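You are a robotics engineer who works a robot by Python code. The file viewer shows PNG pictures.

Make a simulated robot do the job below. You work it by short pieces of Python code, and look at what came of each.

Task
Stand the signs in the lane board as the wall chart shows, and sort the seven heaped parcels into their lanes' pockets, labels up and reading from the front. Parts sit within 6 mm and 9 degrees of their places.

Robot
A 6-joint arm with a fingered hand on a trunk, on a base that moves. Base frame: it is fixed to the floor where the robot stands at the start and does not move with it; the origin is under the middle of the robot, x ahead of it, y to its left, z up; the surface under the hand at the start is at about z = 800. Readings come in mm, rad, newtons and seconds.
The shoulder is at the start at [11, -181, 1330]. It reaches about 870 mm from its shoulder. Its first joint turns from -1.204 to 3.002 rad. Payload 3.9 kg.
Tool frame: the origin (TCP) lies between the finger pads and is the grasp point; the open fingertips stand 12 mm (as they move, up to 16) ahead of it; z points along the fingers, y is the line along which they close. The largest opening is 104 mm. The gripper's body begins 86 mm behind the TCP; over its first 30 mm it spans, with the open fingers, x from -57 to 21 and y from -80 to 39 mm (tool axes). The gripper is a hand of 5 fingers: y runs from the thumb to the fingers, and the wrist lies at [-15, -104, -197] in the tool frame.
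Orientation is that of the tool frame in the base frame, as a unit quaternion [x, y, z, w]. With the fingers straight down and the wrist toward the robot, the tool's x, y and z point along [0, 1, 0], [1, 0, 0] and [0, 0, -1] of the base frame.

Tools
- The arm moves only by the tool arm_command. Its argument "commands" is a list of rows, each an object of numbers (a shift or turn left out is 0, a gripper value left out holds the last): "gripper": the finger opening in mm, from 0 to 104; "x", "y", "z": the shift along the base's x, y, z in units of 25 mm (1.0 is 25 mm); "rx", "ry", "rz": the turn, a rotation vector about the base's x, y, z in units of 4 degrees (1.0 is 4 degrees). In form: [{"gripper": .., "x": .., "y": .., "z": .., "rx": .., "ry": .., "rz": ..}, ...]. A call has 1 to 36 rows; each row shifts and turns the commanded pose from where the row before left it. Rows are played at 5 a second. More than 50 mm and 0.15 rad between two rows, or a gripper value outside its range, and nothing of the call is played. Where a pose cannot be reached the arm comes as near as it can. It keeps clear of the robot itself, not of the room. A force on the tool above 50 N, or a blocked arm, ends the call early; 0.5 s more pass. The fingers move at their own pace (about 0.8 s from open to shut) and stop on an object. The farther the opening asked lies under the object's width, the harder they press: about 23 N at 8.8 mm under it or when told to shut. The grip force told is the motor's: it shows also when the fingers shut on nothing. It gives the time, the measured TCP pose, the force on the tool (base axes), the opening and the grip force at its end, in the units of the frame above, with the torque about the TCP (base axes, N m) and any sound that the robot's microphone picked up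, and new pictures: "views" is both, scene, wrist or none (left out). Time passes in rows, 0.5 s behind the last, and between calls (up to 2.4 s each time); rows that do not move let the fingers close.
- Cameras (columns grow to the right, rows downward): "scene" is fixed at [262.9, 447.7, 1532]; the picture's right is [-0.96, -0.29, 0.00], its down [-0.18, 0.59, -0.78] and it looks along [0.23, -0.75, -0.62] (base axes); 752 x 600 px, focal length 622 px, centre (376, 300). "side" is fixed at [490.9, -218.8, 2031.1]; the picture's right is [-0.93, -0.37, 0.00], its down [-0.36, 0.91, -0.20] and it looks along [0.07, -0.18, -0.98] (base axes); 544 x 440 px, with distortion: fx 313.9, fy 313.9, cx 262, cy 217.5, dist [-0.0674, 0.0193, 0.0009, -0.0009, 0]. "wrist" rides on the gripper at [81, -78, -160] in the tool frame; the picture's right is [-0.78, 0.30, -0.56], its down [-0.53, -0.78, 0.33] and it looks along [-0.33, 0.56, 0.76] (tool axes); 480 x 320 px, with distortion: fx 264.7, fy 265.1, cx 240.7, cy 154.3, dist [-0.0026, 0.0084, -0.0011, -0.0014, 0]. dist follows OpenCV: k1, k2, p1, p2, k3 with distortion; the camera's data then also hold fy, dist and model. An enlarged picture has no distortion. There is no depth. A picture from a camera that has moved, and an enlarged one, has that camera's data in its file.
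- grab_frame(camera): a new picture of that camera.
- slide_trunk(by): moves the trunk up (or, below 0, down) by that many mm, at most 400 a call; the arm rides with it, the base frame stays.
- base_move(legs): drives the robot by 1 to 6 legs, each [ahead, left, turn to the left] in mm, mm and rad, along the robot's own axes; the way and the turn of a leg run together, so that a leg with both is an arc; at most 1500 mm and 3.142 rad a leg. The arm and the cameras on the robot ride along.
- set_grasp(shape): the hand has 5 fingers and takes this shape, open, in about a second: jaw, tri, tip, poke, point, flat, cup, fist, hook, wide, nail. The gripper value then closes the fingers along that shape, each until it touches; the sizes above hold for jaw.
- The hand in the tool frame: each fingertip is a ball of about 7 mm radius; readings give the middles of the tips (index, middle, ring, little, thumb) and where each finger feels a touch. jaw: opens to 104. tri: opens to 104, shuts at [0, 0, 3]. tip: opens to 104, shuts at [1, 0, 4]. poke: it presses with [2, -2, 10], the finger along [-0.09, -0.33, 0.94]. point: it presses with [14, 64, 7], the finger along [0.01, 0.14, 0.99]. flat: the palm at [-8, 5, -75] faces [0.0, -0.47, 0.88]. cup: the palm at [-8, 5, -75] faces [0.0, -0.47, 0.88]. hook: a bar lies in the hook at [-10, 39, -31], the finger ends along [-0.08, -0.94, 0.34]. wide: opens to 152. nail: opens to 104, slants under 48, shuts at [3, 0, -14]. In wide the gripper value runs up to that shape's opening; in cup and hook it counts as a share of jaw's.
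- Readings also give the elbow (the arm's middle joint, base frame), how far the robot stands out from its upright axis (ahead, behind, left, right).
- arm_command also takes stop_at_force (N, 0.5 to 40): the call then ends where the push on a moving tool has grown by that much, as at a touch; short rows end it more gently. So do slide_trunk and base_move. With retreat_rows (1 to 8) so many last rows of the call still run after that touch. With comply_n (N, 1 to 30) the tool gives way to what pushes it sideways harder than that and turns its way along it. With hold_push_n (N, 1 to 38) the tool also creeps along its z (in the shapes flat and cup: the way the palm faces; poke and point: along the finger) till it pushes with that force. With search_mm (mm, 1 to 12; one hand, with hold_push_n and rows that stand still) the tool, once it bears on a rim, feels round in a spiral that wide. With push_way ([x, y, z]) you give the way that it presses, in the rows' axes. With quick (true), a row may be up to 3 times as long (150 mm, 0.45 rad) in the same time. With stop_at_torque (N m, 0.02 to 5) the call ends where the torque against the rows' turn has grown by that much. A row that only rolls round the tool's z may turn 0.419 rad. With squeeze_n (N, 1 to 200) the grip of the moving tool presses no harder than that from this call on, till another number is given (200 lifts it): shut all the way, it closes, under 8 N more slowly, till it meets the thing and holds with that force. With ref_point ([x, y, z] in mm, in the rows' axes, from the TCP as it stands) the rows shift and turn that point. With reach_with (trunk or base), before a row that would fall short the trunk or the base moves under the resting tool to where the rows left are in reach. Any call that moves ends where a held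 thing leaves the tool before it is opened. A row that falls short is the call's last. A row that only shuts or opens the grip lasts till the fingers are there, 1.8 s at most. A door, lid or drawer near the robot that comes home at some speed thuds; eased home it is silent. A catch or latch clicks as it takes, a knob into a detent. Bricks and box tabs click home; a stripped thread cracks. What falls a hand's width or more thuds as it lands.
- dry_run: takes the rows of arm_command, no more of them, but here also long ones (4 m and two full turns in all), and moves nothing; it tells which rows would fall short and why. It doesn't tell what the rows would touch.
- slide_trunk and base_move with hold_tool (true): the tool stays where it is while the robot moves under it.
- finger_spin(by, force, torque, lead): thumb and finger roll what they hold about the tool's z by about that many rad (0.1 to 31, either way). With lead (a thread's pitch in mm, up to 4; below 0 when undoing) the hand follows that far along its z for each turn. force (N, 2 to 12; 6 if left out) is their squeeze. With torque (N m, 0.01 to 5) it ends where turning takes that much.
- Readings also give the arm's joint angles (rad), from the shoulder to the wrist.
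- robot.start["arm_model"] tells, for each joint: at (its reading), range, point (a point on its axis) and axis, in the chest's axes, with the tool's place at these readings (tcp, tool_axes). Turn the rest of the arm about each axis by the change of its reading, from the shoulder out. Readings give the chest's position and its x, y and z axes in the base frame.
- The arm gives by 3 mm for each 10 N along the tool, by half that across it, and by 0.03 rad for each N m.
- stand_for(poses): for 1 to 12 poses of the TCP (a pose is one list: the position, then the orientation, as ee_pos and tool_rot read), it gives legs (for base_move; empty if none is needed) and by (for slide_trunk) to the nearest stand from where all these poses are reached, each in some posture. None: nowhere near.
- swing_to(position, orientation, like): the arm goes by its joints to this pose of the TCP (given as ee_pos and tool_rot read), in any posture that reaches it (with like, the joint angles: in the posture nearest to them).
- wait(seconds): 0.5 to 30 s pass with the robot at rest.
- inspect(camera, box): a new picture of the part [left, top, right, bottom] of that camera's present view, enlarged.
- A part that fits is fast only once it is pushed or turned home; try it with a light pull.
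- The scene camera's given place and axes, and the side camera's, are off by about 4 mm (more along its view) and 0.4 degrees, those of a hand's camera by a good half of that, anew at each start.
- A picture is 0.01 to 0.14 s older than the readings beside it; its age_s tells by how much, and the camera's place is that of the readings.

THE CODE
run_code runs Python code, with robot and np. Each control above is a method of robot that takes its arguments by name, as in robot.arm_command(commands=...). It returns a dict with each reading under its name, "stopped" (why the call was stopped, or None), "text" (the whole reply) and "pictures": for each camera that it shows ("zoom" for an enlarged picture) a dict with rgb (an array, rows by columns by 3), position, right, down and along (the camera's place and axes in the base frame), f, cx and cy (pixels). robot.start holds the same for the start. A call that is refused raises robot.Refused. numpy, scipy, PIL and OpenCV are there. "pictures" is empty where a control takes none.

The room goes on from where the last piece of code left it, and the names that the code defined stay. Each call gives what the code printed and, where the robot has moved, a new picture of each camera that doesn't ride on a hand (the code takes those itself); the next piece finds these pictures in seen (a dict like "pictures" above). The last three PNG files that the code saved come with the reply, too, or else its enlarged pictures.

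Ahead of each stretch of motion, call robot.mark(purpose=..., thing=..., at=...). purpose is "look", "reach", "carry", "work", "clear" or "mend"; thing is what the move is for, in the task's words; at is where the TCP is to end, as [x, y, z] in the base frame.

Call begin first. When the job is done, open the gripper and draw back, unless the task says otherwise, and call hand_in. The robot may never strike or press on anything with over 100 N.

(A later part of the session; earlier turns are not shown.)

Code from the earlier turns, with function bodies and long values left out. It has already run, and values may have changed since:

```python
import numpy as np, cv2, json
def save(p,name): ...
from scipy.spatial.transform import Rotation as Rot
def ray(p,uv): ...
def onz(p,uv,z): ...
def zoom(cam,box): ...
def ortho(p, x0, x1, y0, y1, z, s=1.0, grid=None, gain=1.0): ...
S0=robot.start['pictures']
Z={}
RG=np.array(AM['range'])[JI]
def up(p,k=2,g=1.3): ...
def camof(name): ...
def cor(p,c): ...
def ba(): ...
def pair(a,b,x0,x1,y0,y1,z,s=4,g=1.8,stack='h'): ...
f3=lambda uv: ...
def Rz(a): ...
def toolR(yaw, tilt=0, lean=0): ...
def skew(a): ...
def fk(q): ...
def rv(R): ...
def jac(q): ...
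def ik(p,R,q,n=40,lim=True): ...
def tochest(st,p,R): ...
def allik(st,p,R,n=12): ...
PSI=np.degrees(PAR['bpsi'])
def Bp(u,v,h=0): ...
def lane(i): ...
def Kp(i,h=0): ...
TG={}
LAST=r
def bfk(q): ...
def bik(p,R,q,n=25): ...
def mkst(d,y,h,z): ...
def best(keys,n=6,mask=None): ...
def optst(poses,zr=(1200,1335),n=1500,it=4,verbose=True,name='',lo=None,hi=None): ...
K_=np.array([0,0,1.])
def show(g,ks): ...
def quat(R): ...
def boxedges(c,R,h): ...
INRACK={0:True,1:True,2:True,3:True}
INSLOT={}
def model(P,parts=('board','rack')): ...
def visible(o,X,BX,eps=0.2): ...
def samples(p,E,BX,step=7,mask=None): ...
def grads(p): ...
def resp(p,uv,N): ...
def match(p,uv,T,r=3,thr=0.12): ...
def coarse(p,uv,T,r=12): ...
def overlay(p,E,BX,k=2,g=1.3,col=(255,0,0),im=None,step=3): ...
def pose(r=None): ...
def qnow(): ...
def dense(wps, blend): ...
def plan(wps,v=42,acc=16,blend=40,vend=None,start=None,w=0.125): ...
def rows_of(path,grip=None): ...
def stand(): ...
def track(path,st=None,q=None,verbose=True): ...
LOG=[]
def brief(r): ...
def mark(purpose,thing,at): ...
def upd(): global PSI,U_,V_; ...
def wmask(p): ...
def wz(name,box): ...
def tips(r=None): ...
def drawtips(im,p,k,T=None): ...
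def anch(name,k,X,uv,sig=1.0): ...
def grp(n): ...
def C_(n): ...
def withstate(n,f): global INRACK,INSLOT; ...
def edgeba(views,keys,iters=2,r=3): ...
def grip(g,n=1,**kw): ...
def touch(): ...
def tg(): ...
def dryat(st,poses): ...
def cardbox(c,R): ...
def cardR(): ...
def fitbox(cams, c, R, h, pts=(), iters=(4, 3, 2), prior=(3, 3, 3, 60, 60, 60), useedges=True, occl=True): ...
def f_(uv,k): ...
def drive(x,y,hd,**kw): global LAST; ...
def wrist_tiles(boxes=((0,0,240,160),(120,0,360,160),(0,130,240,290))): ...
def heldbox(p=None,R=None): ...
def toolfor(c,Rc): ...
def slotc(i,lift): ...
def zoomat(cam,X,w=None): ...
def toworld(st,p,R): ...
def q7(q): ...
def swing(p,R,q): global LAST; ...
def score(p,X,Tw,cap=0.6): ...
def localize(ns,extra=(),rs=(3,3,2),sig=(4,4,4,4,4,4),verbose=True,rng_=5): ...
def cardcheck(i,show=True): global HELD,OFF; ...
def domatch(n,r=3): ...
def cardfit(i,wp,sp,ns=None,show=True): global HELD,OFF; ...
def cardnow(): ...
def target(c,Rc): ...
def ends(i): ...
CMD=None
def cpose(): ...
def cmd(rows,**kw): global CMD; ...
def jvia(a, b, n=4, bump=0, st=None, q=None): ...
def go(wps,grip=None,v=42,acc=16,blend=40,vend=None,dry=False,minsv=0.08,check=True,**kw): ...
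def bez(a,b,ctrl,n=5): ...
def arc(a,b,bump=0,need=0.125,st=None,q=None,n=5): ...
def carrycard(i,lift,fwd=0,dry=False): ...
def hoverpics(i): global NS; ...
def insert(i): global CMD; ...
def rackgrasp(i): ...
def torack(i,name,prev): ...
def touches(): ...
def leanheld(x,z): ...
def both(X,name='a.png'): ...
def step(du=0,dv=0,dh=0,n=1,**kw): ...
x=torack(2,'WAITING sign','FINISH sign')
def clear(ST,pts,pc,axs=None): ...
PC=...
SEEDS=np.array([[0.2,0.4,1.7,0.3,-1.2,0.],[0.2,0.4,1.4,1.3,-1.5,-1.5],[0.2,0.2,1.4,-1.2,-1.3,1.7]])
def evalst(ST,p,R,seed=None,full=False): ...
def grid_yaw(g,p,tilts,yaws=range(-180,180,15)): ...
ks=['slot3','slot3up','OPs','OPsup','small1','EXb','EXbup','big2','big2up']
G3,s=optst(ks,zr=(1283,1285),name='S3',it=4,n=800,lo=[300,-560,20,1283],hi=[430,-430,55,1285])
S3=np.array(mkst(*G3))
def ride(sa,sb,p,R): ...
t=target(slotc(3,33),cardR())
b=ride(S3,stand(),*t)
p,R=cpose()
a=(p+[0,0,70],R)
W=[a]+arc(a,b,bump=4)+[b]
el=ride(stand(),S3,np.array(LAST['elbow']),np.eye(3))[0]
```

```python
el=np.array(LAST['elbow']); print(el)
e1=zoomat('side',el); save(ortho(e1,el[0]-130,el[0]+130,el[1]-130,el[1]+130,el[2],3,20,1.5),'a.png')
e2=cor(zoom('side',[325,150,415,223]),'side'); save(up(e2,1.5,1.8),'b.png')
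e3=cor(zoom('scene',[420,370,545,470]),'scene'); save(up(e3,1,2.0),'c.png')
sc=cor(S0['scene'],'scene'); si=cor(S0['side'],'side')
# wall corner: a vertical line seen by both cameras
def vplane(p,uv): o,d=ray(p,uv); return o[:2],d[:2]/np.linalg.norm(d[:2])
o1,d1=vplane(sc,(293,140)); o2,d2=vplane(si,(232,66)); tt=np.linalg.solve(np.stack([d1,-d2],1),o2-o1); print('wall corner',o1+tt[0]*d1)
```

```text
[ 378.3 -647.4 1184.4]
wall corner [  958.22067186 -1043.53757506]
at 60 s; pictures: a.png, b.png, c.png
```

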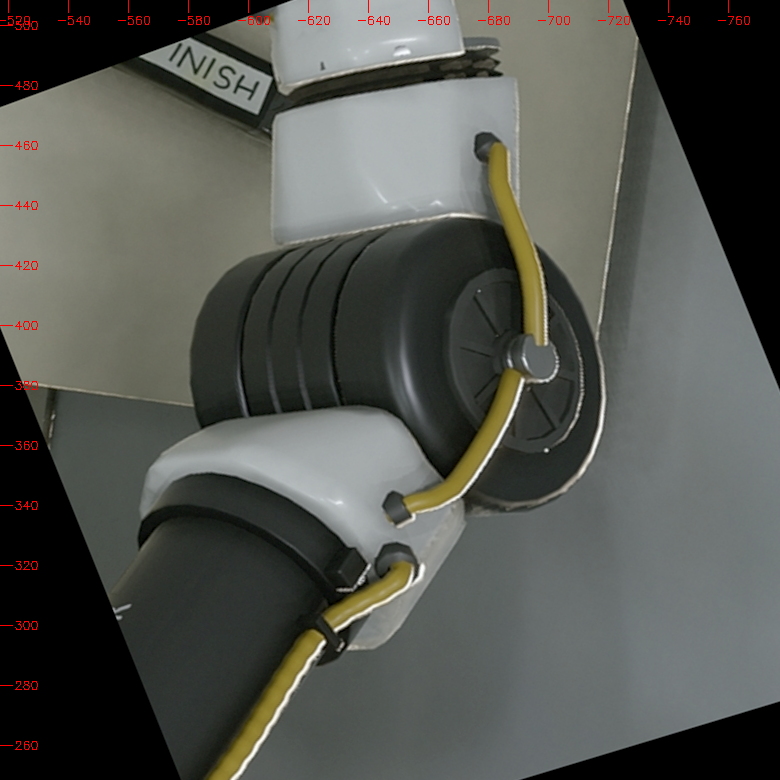

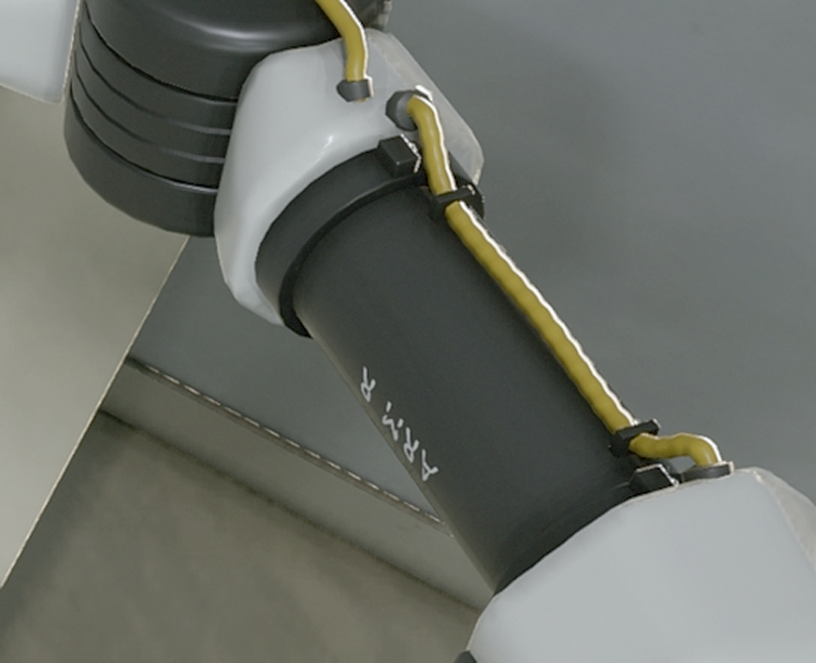

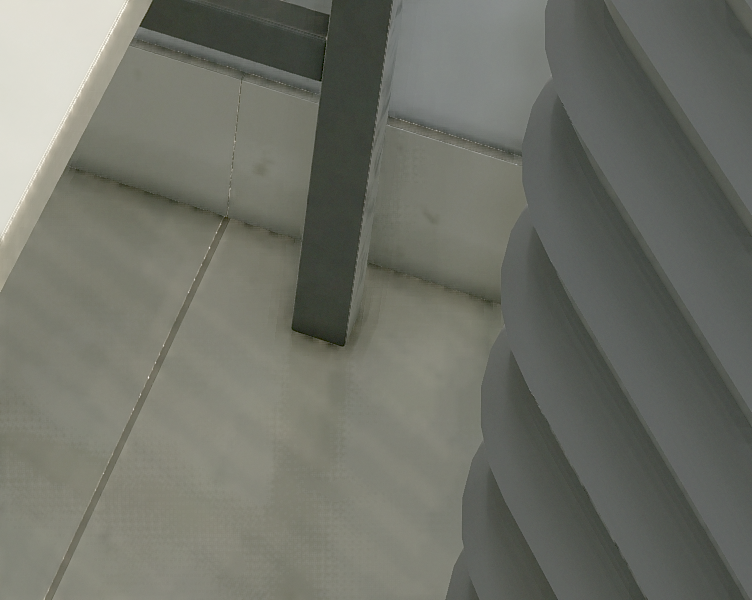

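```python
print('skirting foot',onz(e3,(228,217),0).round(),onz(e3,(495,300),0).round())
def trunk(by,**kw):
    global LAST,CMD
    r=robot.slide_trunk(by=float(by),**kw); LAST=r; CMD=None; LOG.append({k:v for k,v in r.items() if k!='pictures'}); brief(r); print('   stand',stand().round(1)); return r
r=drive(*S3[:3]); CMD=None; ends(3); print(LAST['elbow'])
e=ends(3)
if not r['stopped'] and abs(e[:,0]).max()<14:
    trunk(S3[3]-stand()[3]); ends(3)
    hoverpics(3)
```

```text
skirting foot [ 421. -961.    0.] [ 274. -942.    0.]
t 62.2 pos [ 741.9 -869.5  940.6] yaw -6.4 z [ 0.053 -0.011 -0.999] F [-0.9, -0.2, 0.2] M [-0.03, -0.02, 0.02] w 0.0 grip 14.0 chest z 1329.6 
   ['touch: [[10.2, -0.2, 2.8], [-6.0, -2.4, 3.0], -, -, [1.0, -4.3, 3.3]]']
   stand [ -11.4 -494.4   37.3 1329.6] [-14.1, -495.0, 0.648]
   ends [[-10.5, -0.2, 79.6], [-10.5, 0.1, 79.0]]
[310.8, -849.3, 1186.0]
   ends [[-10.5, -0.2, 79.6], [-10.5, 0.1, 79.0]]
t 63.4 pos [ 740.2 -870.2  894.7] yaw -6.4 z [ 0.053 -0.011 -0.999] F [-0.8, -0.1, -0.2] M [-0.01, 0.02, 0.01] w 0.0 grip 13.9 chest z 1283.2 
   ['touch: [[8.9, 0.1, 3.3], [-5.6, -2.7, 2.4], -, -, [-0.2, -3.6, 2.6]]']
   stand [  -7.6 -493.7   37.3 1283.2]
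   ends [[-9.6, -1.8, 33.7], [-9.6, -1.5, 33.1]]
at 63 s; pictures: scene, side, a.png, b.png
```

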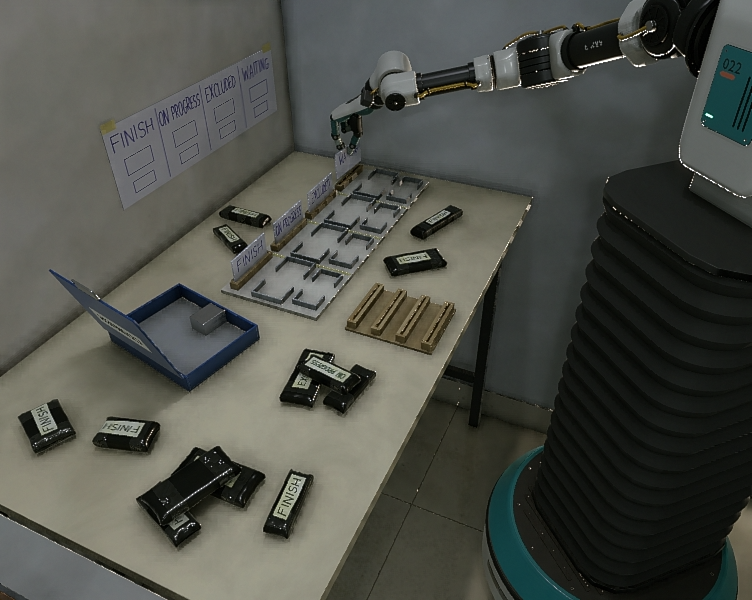

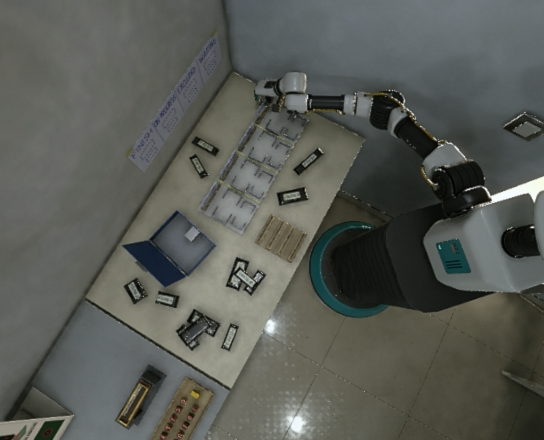

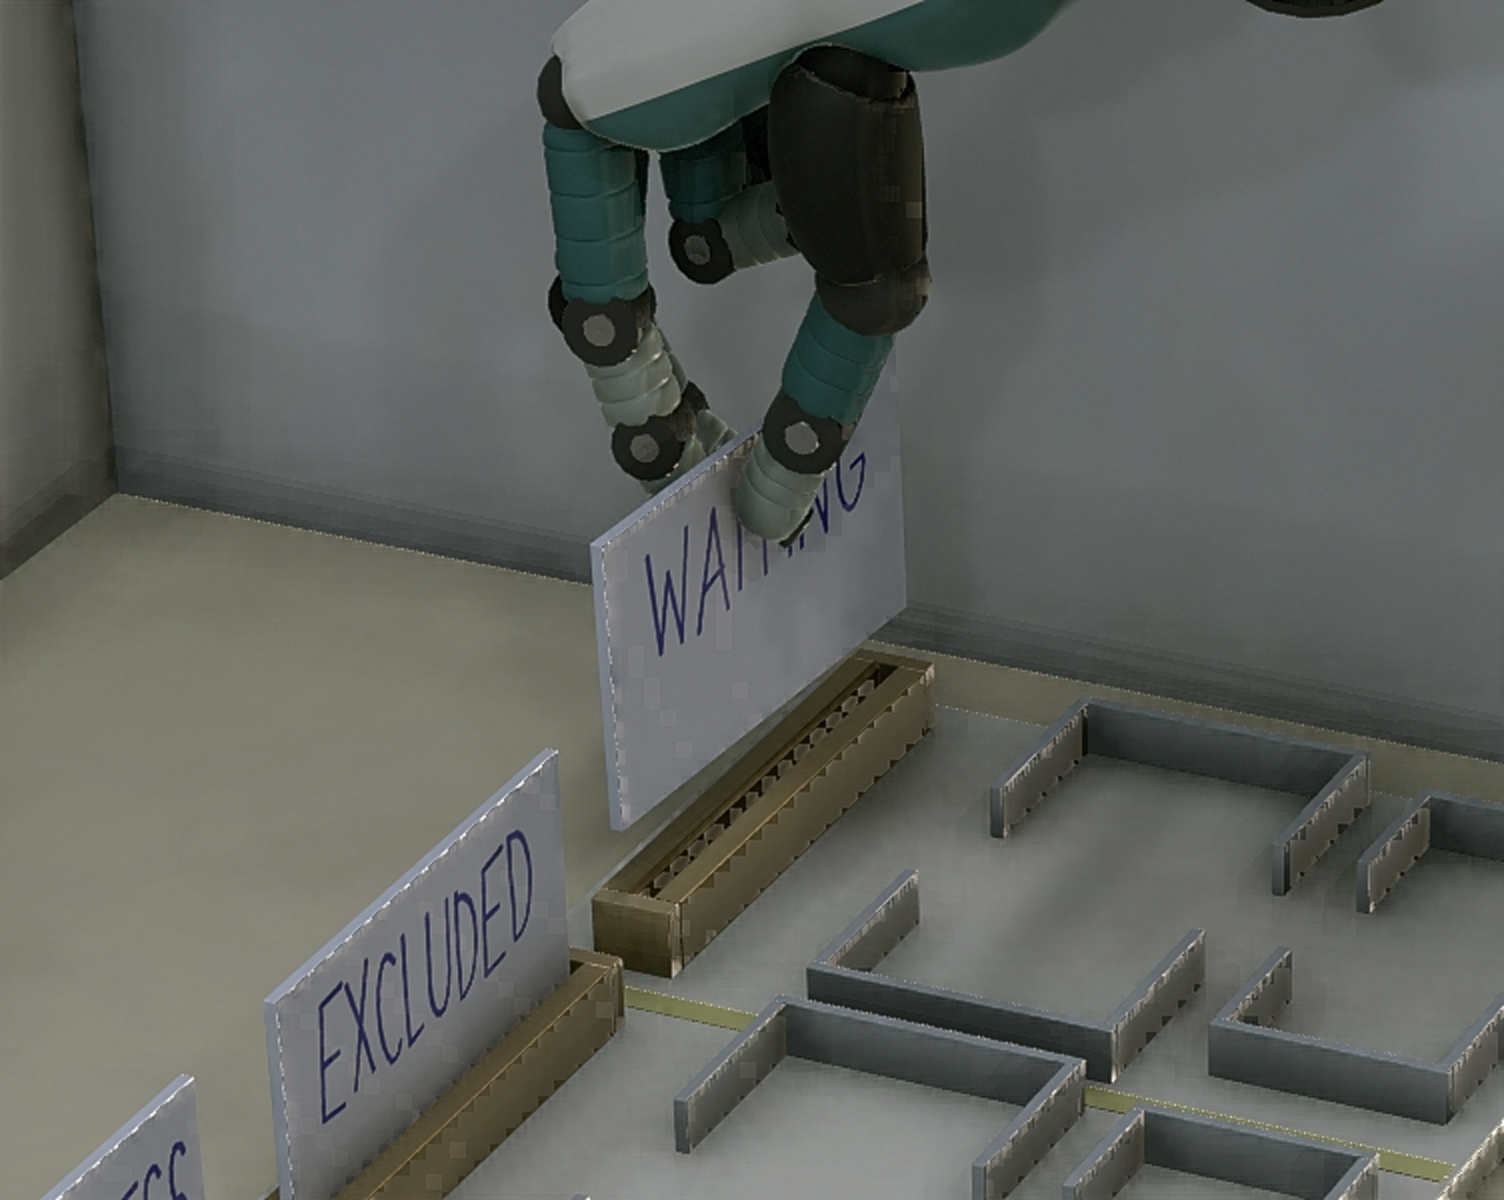

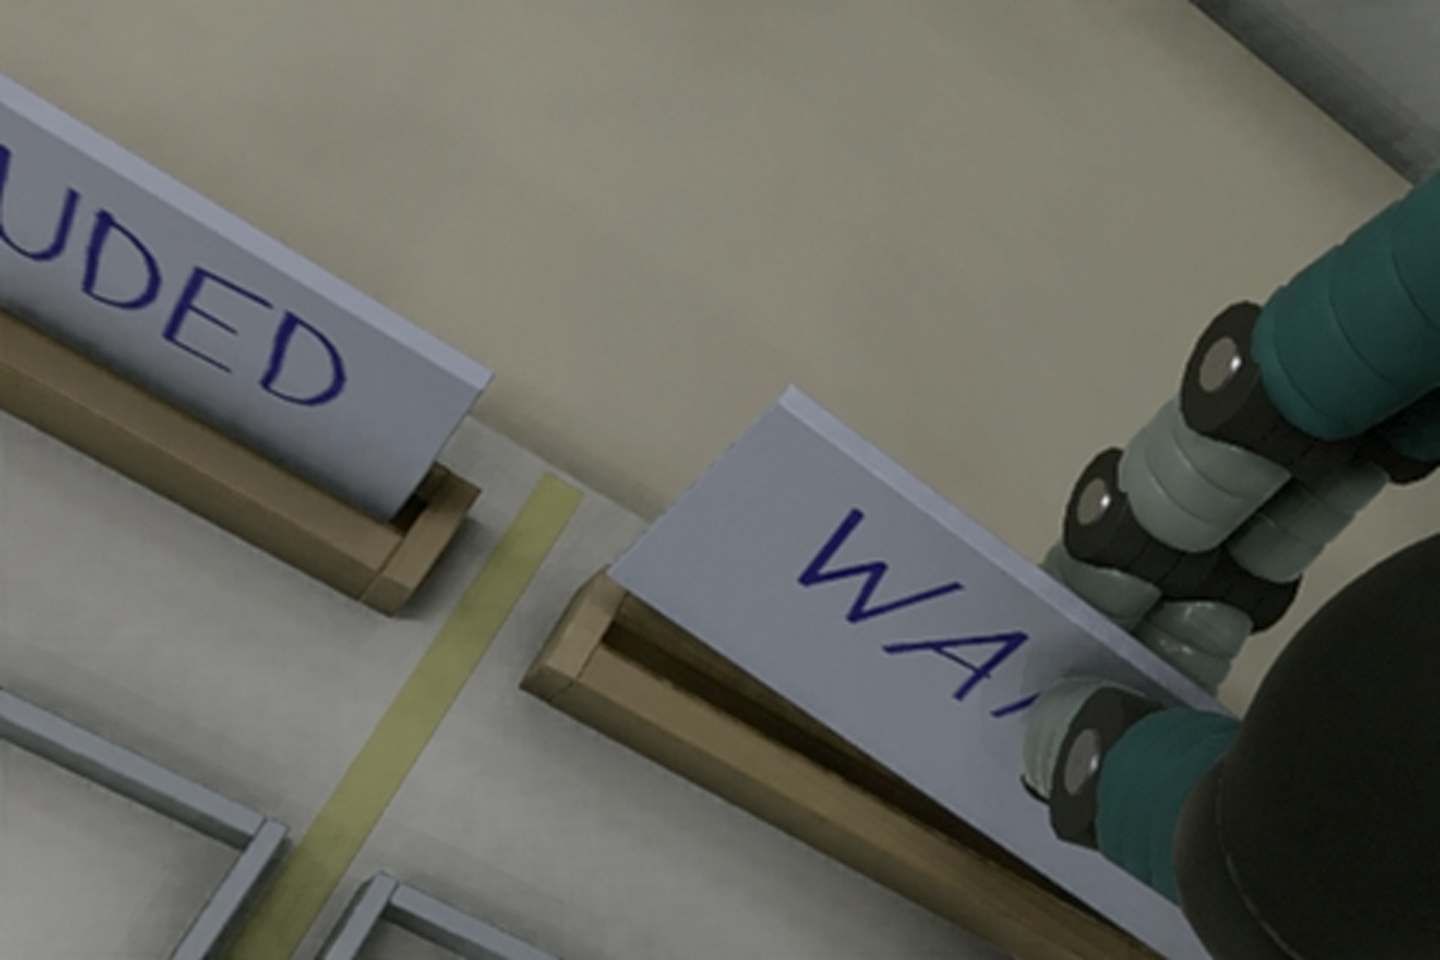

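```python
c,Rc=cardfit(3,{(-1,1,1):(792,383),(-1,-1,1):(779,401),(-1,-1,-1):(608,574)},{'pic':Z['sc_h'],(-1,1,1):(590,543),(-1,-1,1):(602,546),(-1,1,-1):(611,828),(-1,-1,-1):(623,831),(1,-1,-1):(906,607)},ns=NS)
```

```text
localize w12 n 914 med 0.22 TCP offset [-1.  -0.7 -0.4] rot deg [ 0.05  0.03 -0.02]
bottom ends (u,v,h): [array([-8. ,  1.1, 32. ]), array([-8.5, -8.7, 34.3])] rot [-0.42 -1.17 -5.04] held [-0.  -3.5 19.5] [[-0.4, -0.1], [-0.5, 0.1], [-1.3, -0.3], [0.3, 0.2], [0.5, 0.1], [-0.2, -0.0], [-0.1, 0.0], [0.2, -0.4]]
at 63 s; pictures: a.png, b.png
```

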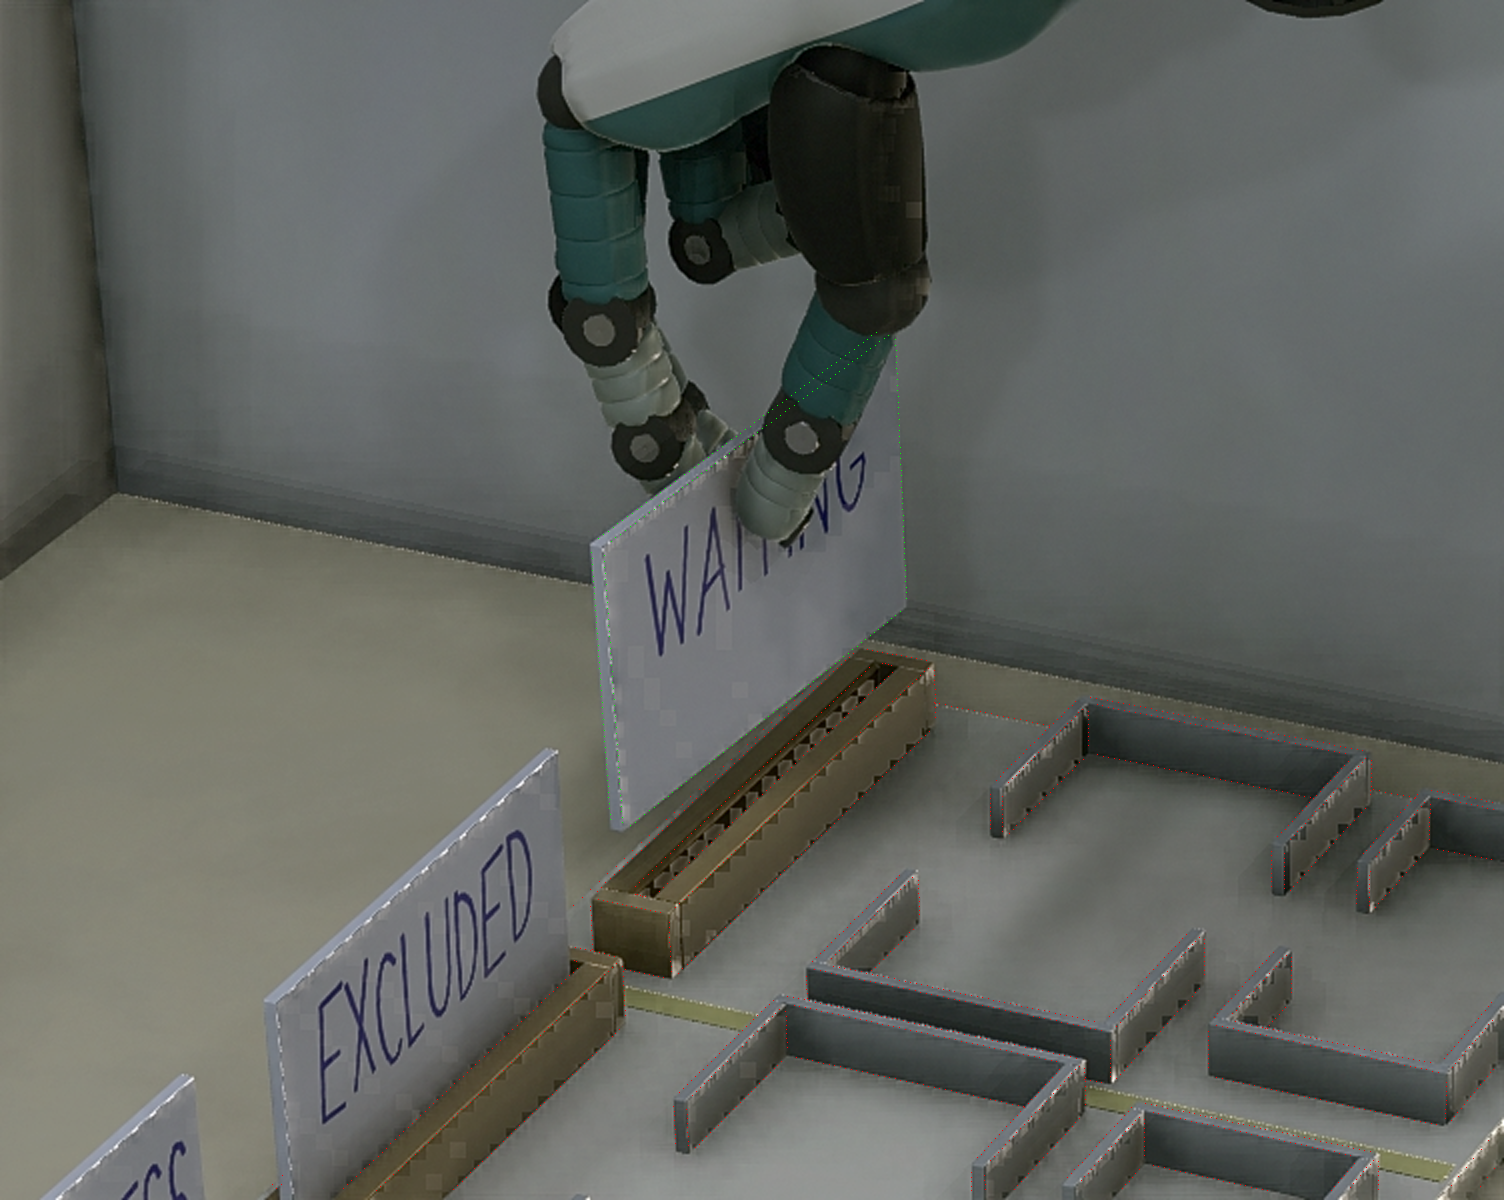

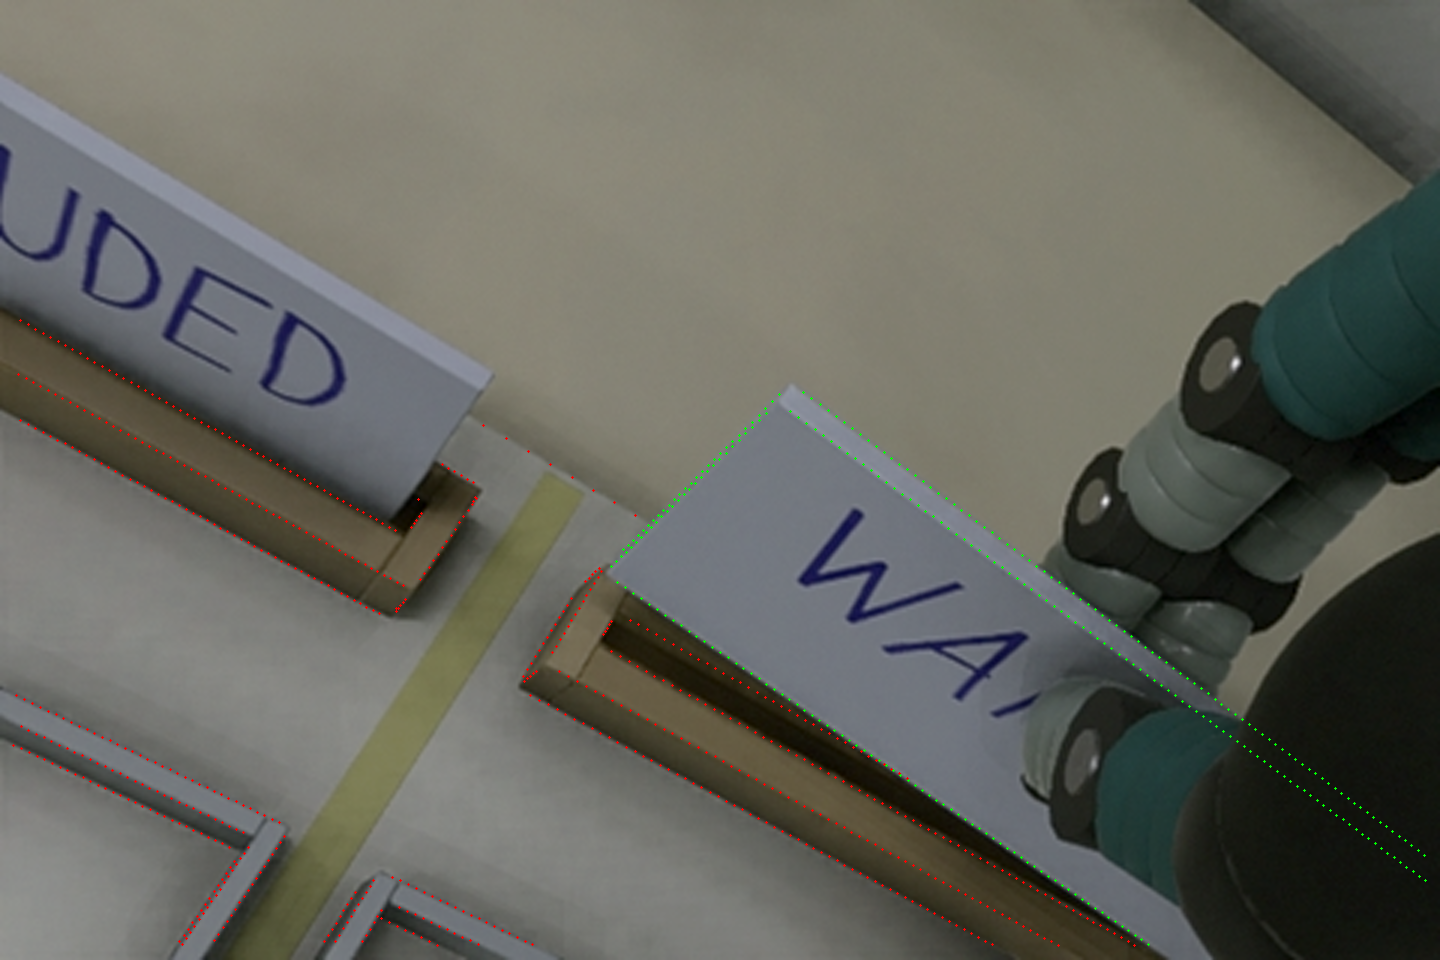

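```python
t=target(slotc(3,17.5),cardR()); o=go([t],acc=6,v=8,dry=True); print(o[:,4].round(),o[:,1].round(2))
if o[:,4].min()>14:
    go([t],acc=6,v=8); ends(3); hoverpics(3)
```

```text
track n=5 err 0.000 sv 0.16 jm 0.92 col 167 wall 24 tab 180 dq 0.07 q end [ 0.08  1.09  0.96  1.   -0.67  0.2 ]
every row is in reach [0.17 0.17 0.17 0.16 0.16 0.16]
[31. 32. 34. 33. 28. 24.] [0.17 0.17 0.17 0.16 0.16 0.16]
track n=5 err 0.000 sv 0.16 jm 0.92 col 167 wall 24 tab 180 dq 0.07 q end [ 0.08  1.09  0.96  1.   -0.67  0.2 ]
t 64.8 pos [ 743.2 -881.2  877.4] yaw -1.6 z [ 0.065  0.013 -0.998] F [-0.5, -0.4, 0.7] M [-0.03, 0.02, -0.03] w 1.2 grip 13.7 chest z 1283.4 
   ['touch: [[9.5, 1.7, 3.4], [-8.5, -1.9, 3.9], -, -, [-0.3, -3.6, 3.0]]', "joints allow a turn about the tool's z of: [1.222, -0.175]"]
   miss [ 0.9 -1.6 -1.7] [ 0.04 -0.12 -0.14]
   ends [[1.4, 1.3, 15.9], [1.4, 1.0, 15.8]]
at 65 s; pictures: scene, side, a.png, b.png
```

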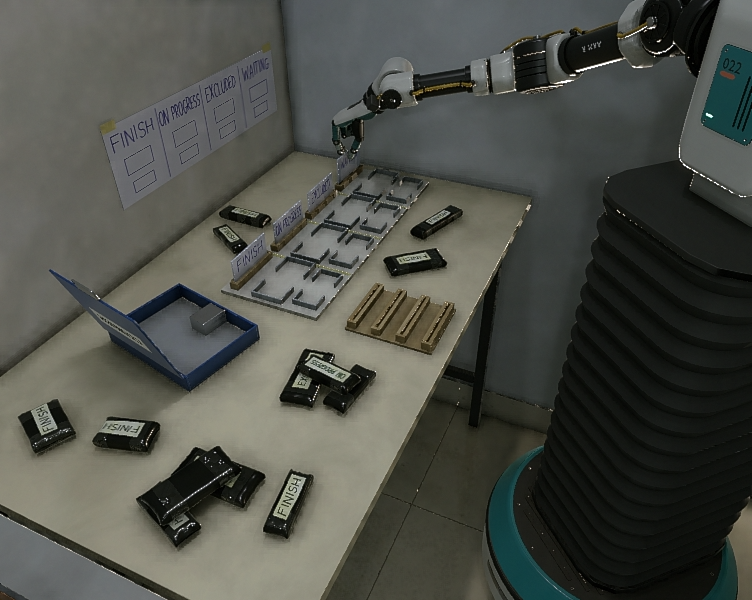

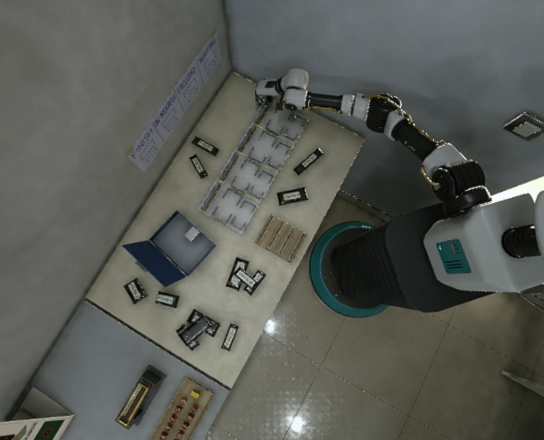

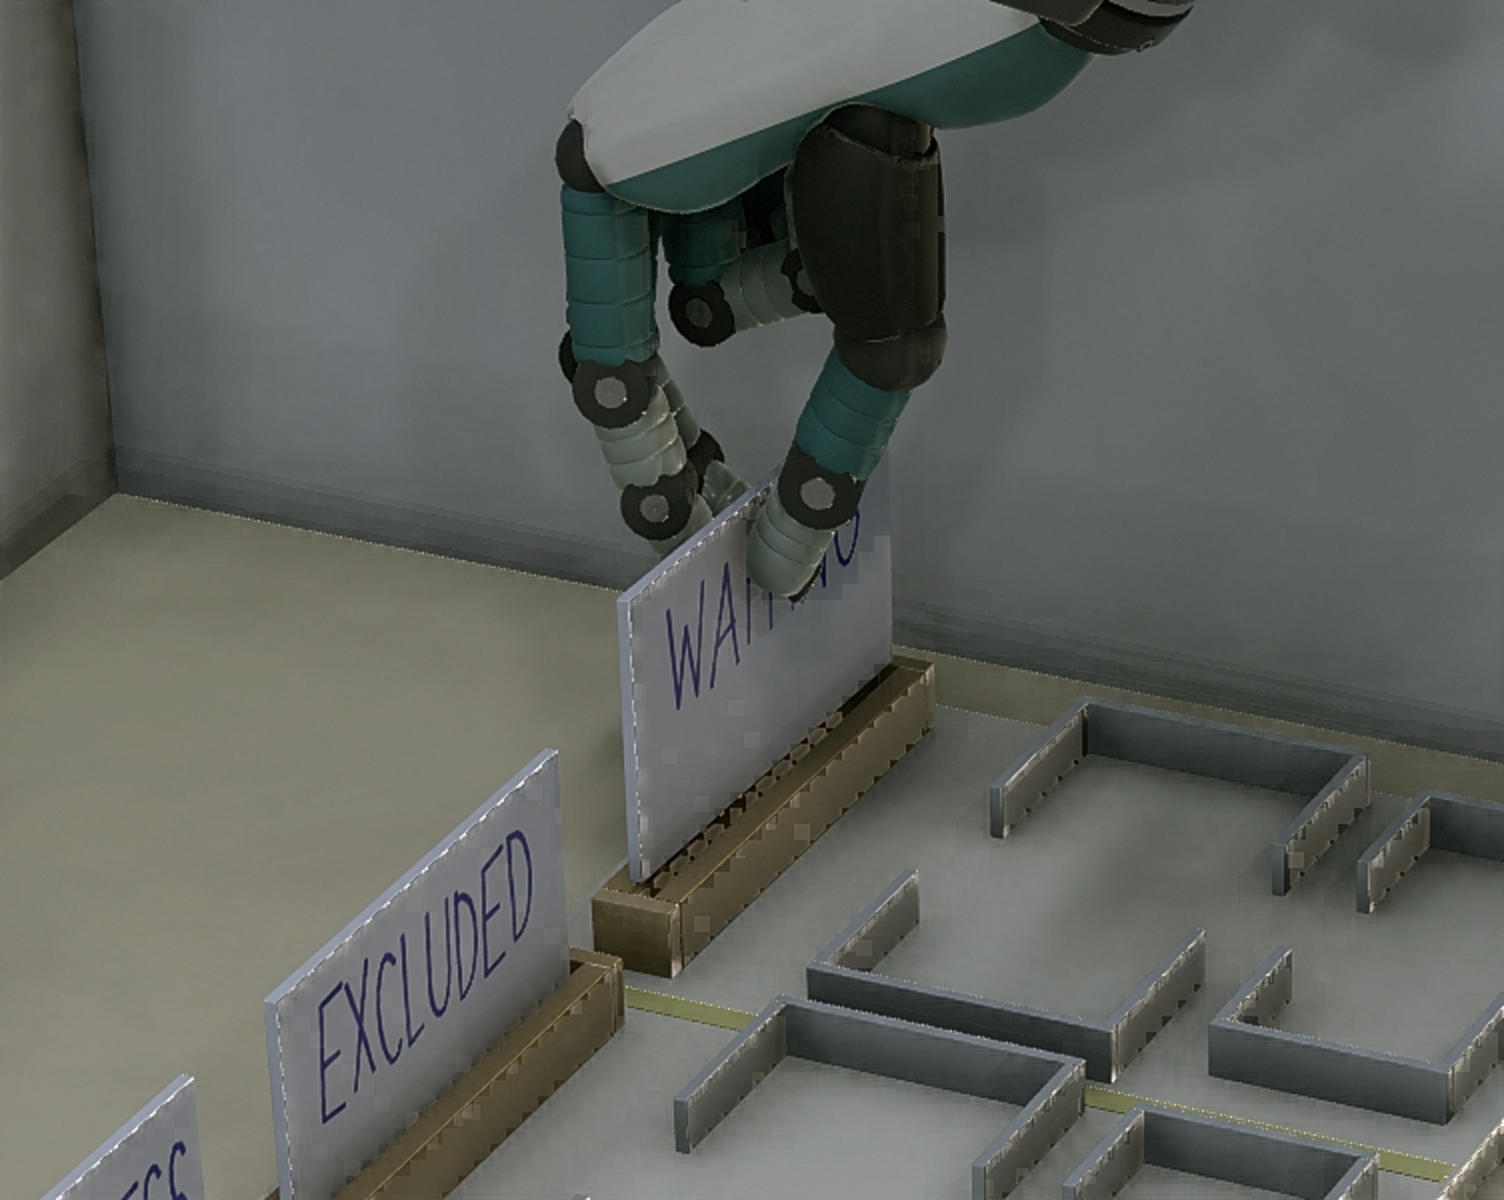

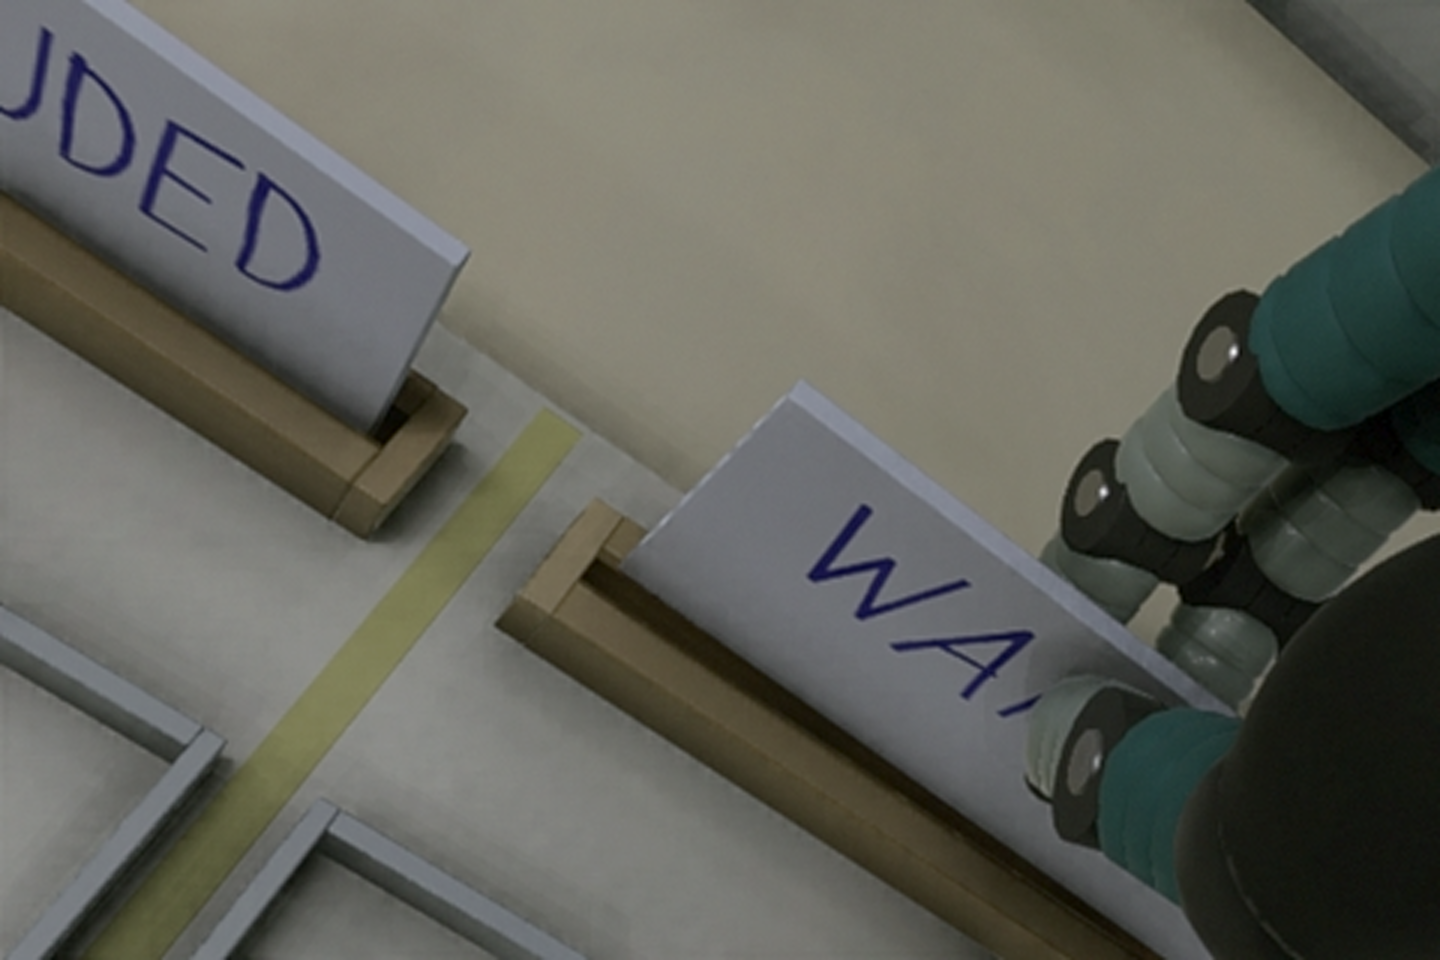

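```python
c,Rc=cardfit(3,{(-1,1,1):(800,378),(-1,-1,1):(788,396),(-1,-1,-1):(620,568)},{'pic':Z['sc_h'],(-1,1,1):(617,598),(-1,-1,1):(629,601),(-1,1,-1):(632,879),(-1,-1,-1):(644,882),(1,-1,-1):(893,664)},ns=NS,show=False)
```

```text
localize w13 n 1008 med 0.29 TCP offset [-0.9 -0.5 -1.7] rot deg [-0.01  0.05 -0.02]
bottom ends (u,v,h): [array([ 1.5,  2.6, 15.9]), array([ 1.5, -0.1, 15.9])] rot [ 0.42 -0.03 -1.36] held [-0.2 -3.5 18.1] [[0.7, 0.3], [0.1, 0.4], [-1.0, 0.2], [0.0, -0.2], [0.4, -0.3], [-1.3, 0.1], [-1.1, 0.0], [-0.4, -1.9]]
at 65 s; pictures: none, as the robot has not moved
```

```python
CMD=None
go([target(slotc(3,15.8),cardR())],acc=4,v=5); e=ends(3)
d=-e.mean(0)
x1=(cardR()@np.array([d[0]*.6,d[1]*.6,-2.5]))/25
r=cmd([dict(x=float(x1[0]),y=float(x1[1]),z=float(x1[2]))]+[dict(z=float((d[2]+2.5-0.5)/4/25))]*4,stop_at_force=4); ends(3)
both(slotc(3,0))
```

```text
track n=3 err 0.000 sv 0.15 jm 0.90 col 166 wall 22 tab 179 dq 0.02 q end [ 0.1   1.08  0.94  1.04 -0.68  0.14]
t 65.8 pos [ 743.1 -879.3  877.9] yaw -0.4 z [ 0.057  0.017 -0.998] F [0.1, 0.0, 0.3] M [0.0, 0.01, -0.02] w 1.2 grip 13.9 chest z 1283.4 
   ['touch: [[10.0, 0.6, 3.1], [-9.5, -2.1, 2.5], -, -, [-0.2, -4.5, 3.0]]', "joints allow a turn about the tool's z of: [1.222, -0.175]"]
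   miss [0.6 0.2 0.6] [ 0.05  0.07 -0.13]
   ends [[-0.4, 0.6, 16.4], [-0.4, 0.4, 16.4]]
t 67.3 pos [ 742.5 -880.1  861.1] yaw -0.4 z [ 0.059  0.017 -0.998] F [-0.6, 0.7, 0.8] M [0.02, 0.02, -0.02] w 1.1 grip 13.8 chest z 1283.4 
   ['touch: [[9.0, 0.7, 2.8], [-10.5, -1.4, 2.9], -, -, [-1.4, -3.8, 2.0]]', "joints allow a turn about the tool's z of: [1.222, 0.0]"]
   ends [[0.5, 0.3, -0.4], [0.5, 0.0, -0.5]]
at 67 s; pictures: scene, side, a.png
```

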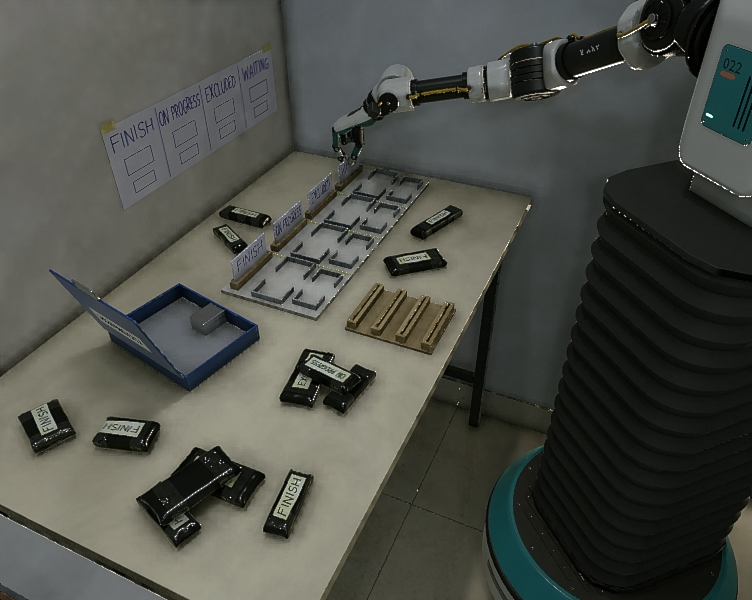

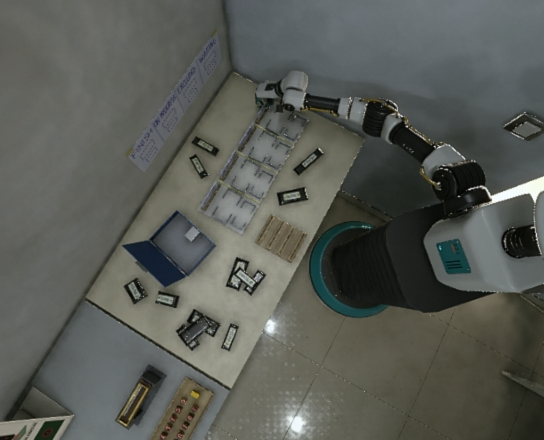

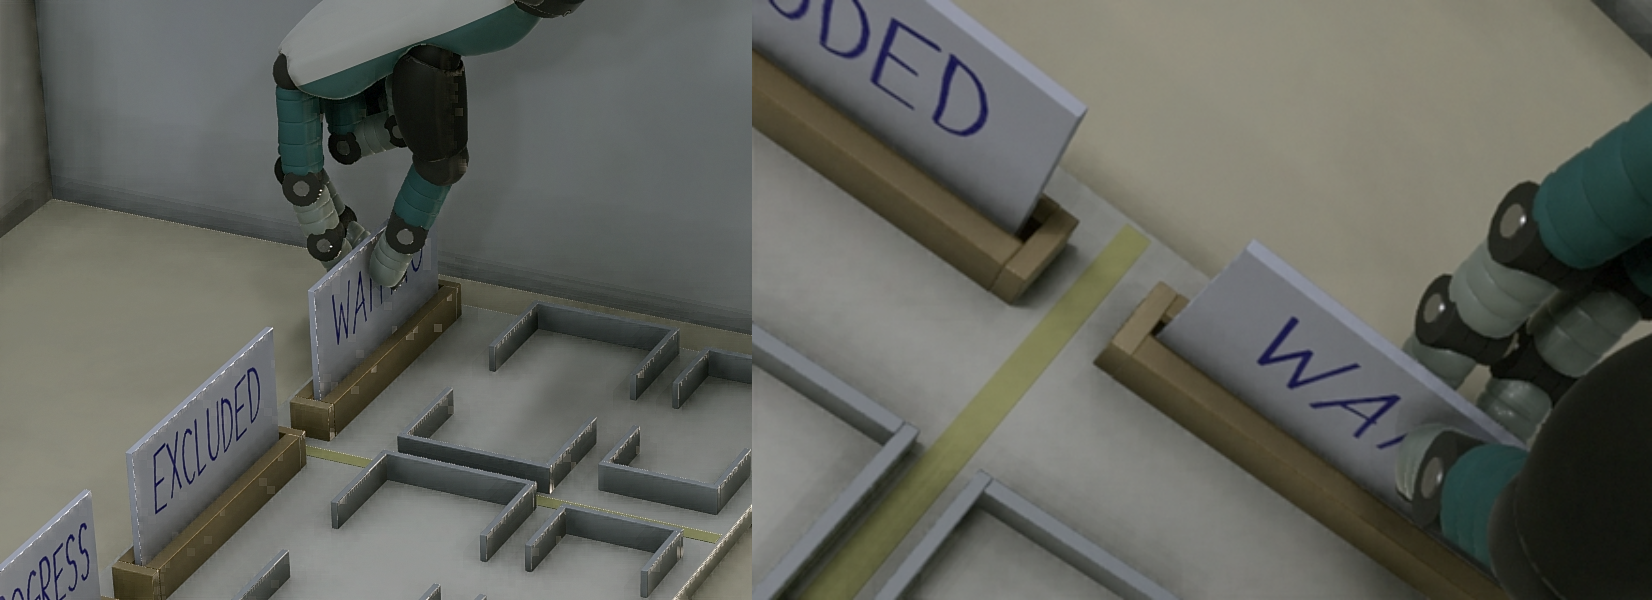

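```python
INSLOT[3]=True
HB=np.array([119.5,52.5,20])/2; HS=np.array([96.5,36.5,20])/2
def parR(up_): # columns: reading direction, text up, label normal
    a=np.radians(up_); y=np.array([np.cos(a),np.sin(a),0]); return np.stack([np.cross(y,K_),y,K_],1)
def pbox(k): x_,y_,z_,a_=PC[k]; return (np.array([x_,y_,z_],float),parR(a_),HB if k[-1]=='b' else HS)
def drawrect(im,box,x1,y1,s,col=(0,255,0)):
    c,R,h=box; P=[c+R@(h*[a,b,0]) for a,b in ((-1,-1),(1,-1),(1,1),(-1,1))]
    cv2.polylines(im,[np.array([[(y1-p[1])*s*16,(x1-p[0])*s*16] for p in P]).round().astype(np.int32)],True,col,1,cv2.LINE_AA,4); return im
def showpar(keys,pic=None,s=5,w=75):
    ims=[]
    for k in keys:
        b=pbox(k); c=b[0]; p=pic or zoomat('side',c)
        ims.append(drawrect(ortho(p,c[0]-w,c[0]+w,c[1]-w,c[1]+w,c[2],s,20,1.8),b,c[0]+w,c[1]+w,s))
    return np.hstack(ims)
for k in PC: PC[k]=(PC[k][0],PC[k][1],PC[k][2]+0.5,PC[k][3])
save(showpar(['OPs','EXb','Xs'],s=4),'a.png'); save(showpar(['Xb','WAb','FIs'],s=4),'b.png'); save(showpar(['FIb'],s=4),'c.png')
```

```text
at 67 s; pictures: a.png, b.png, c.png
```

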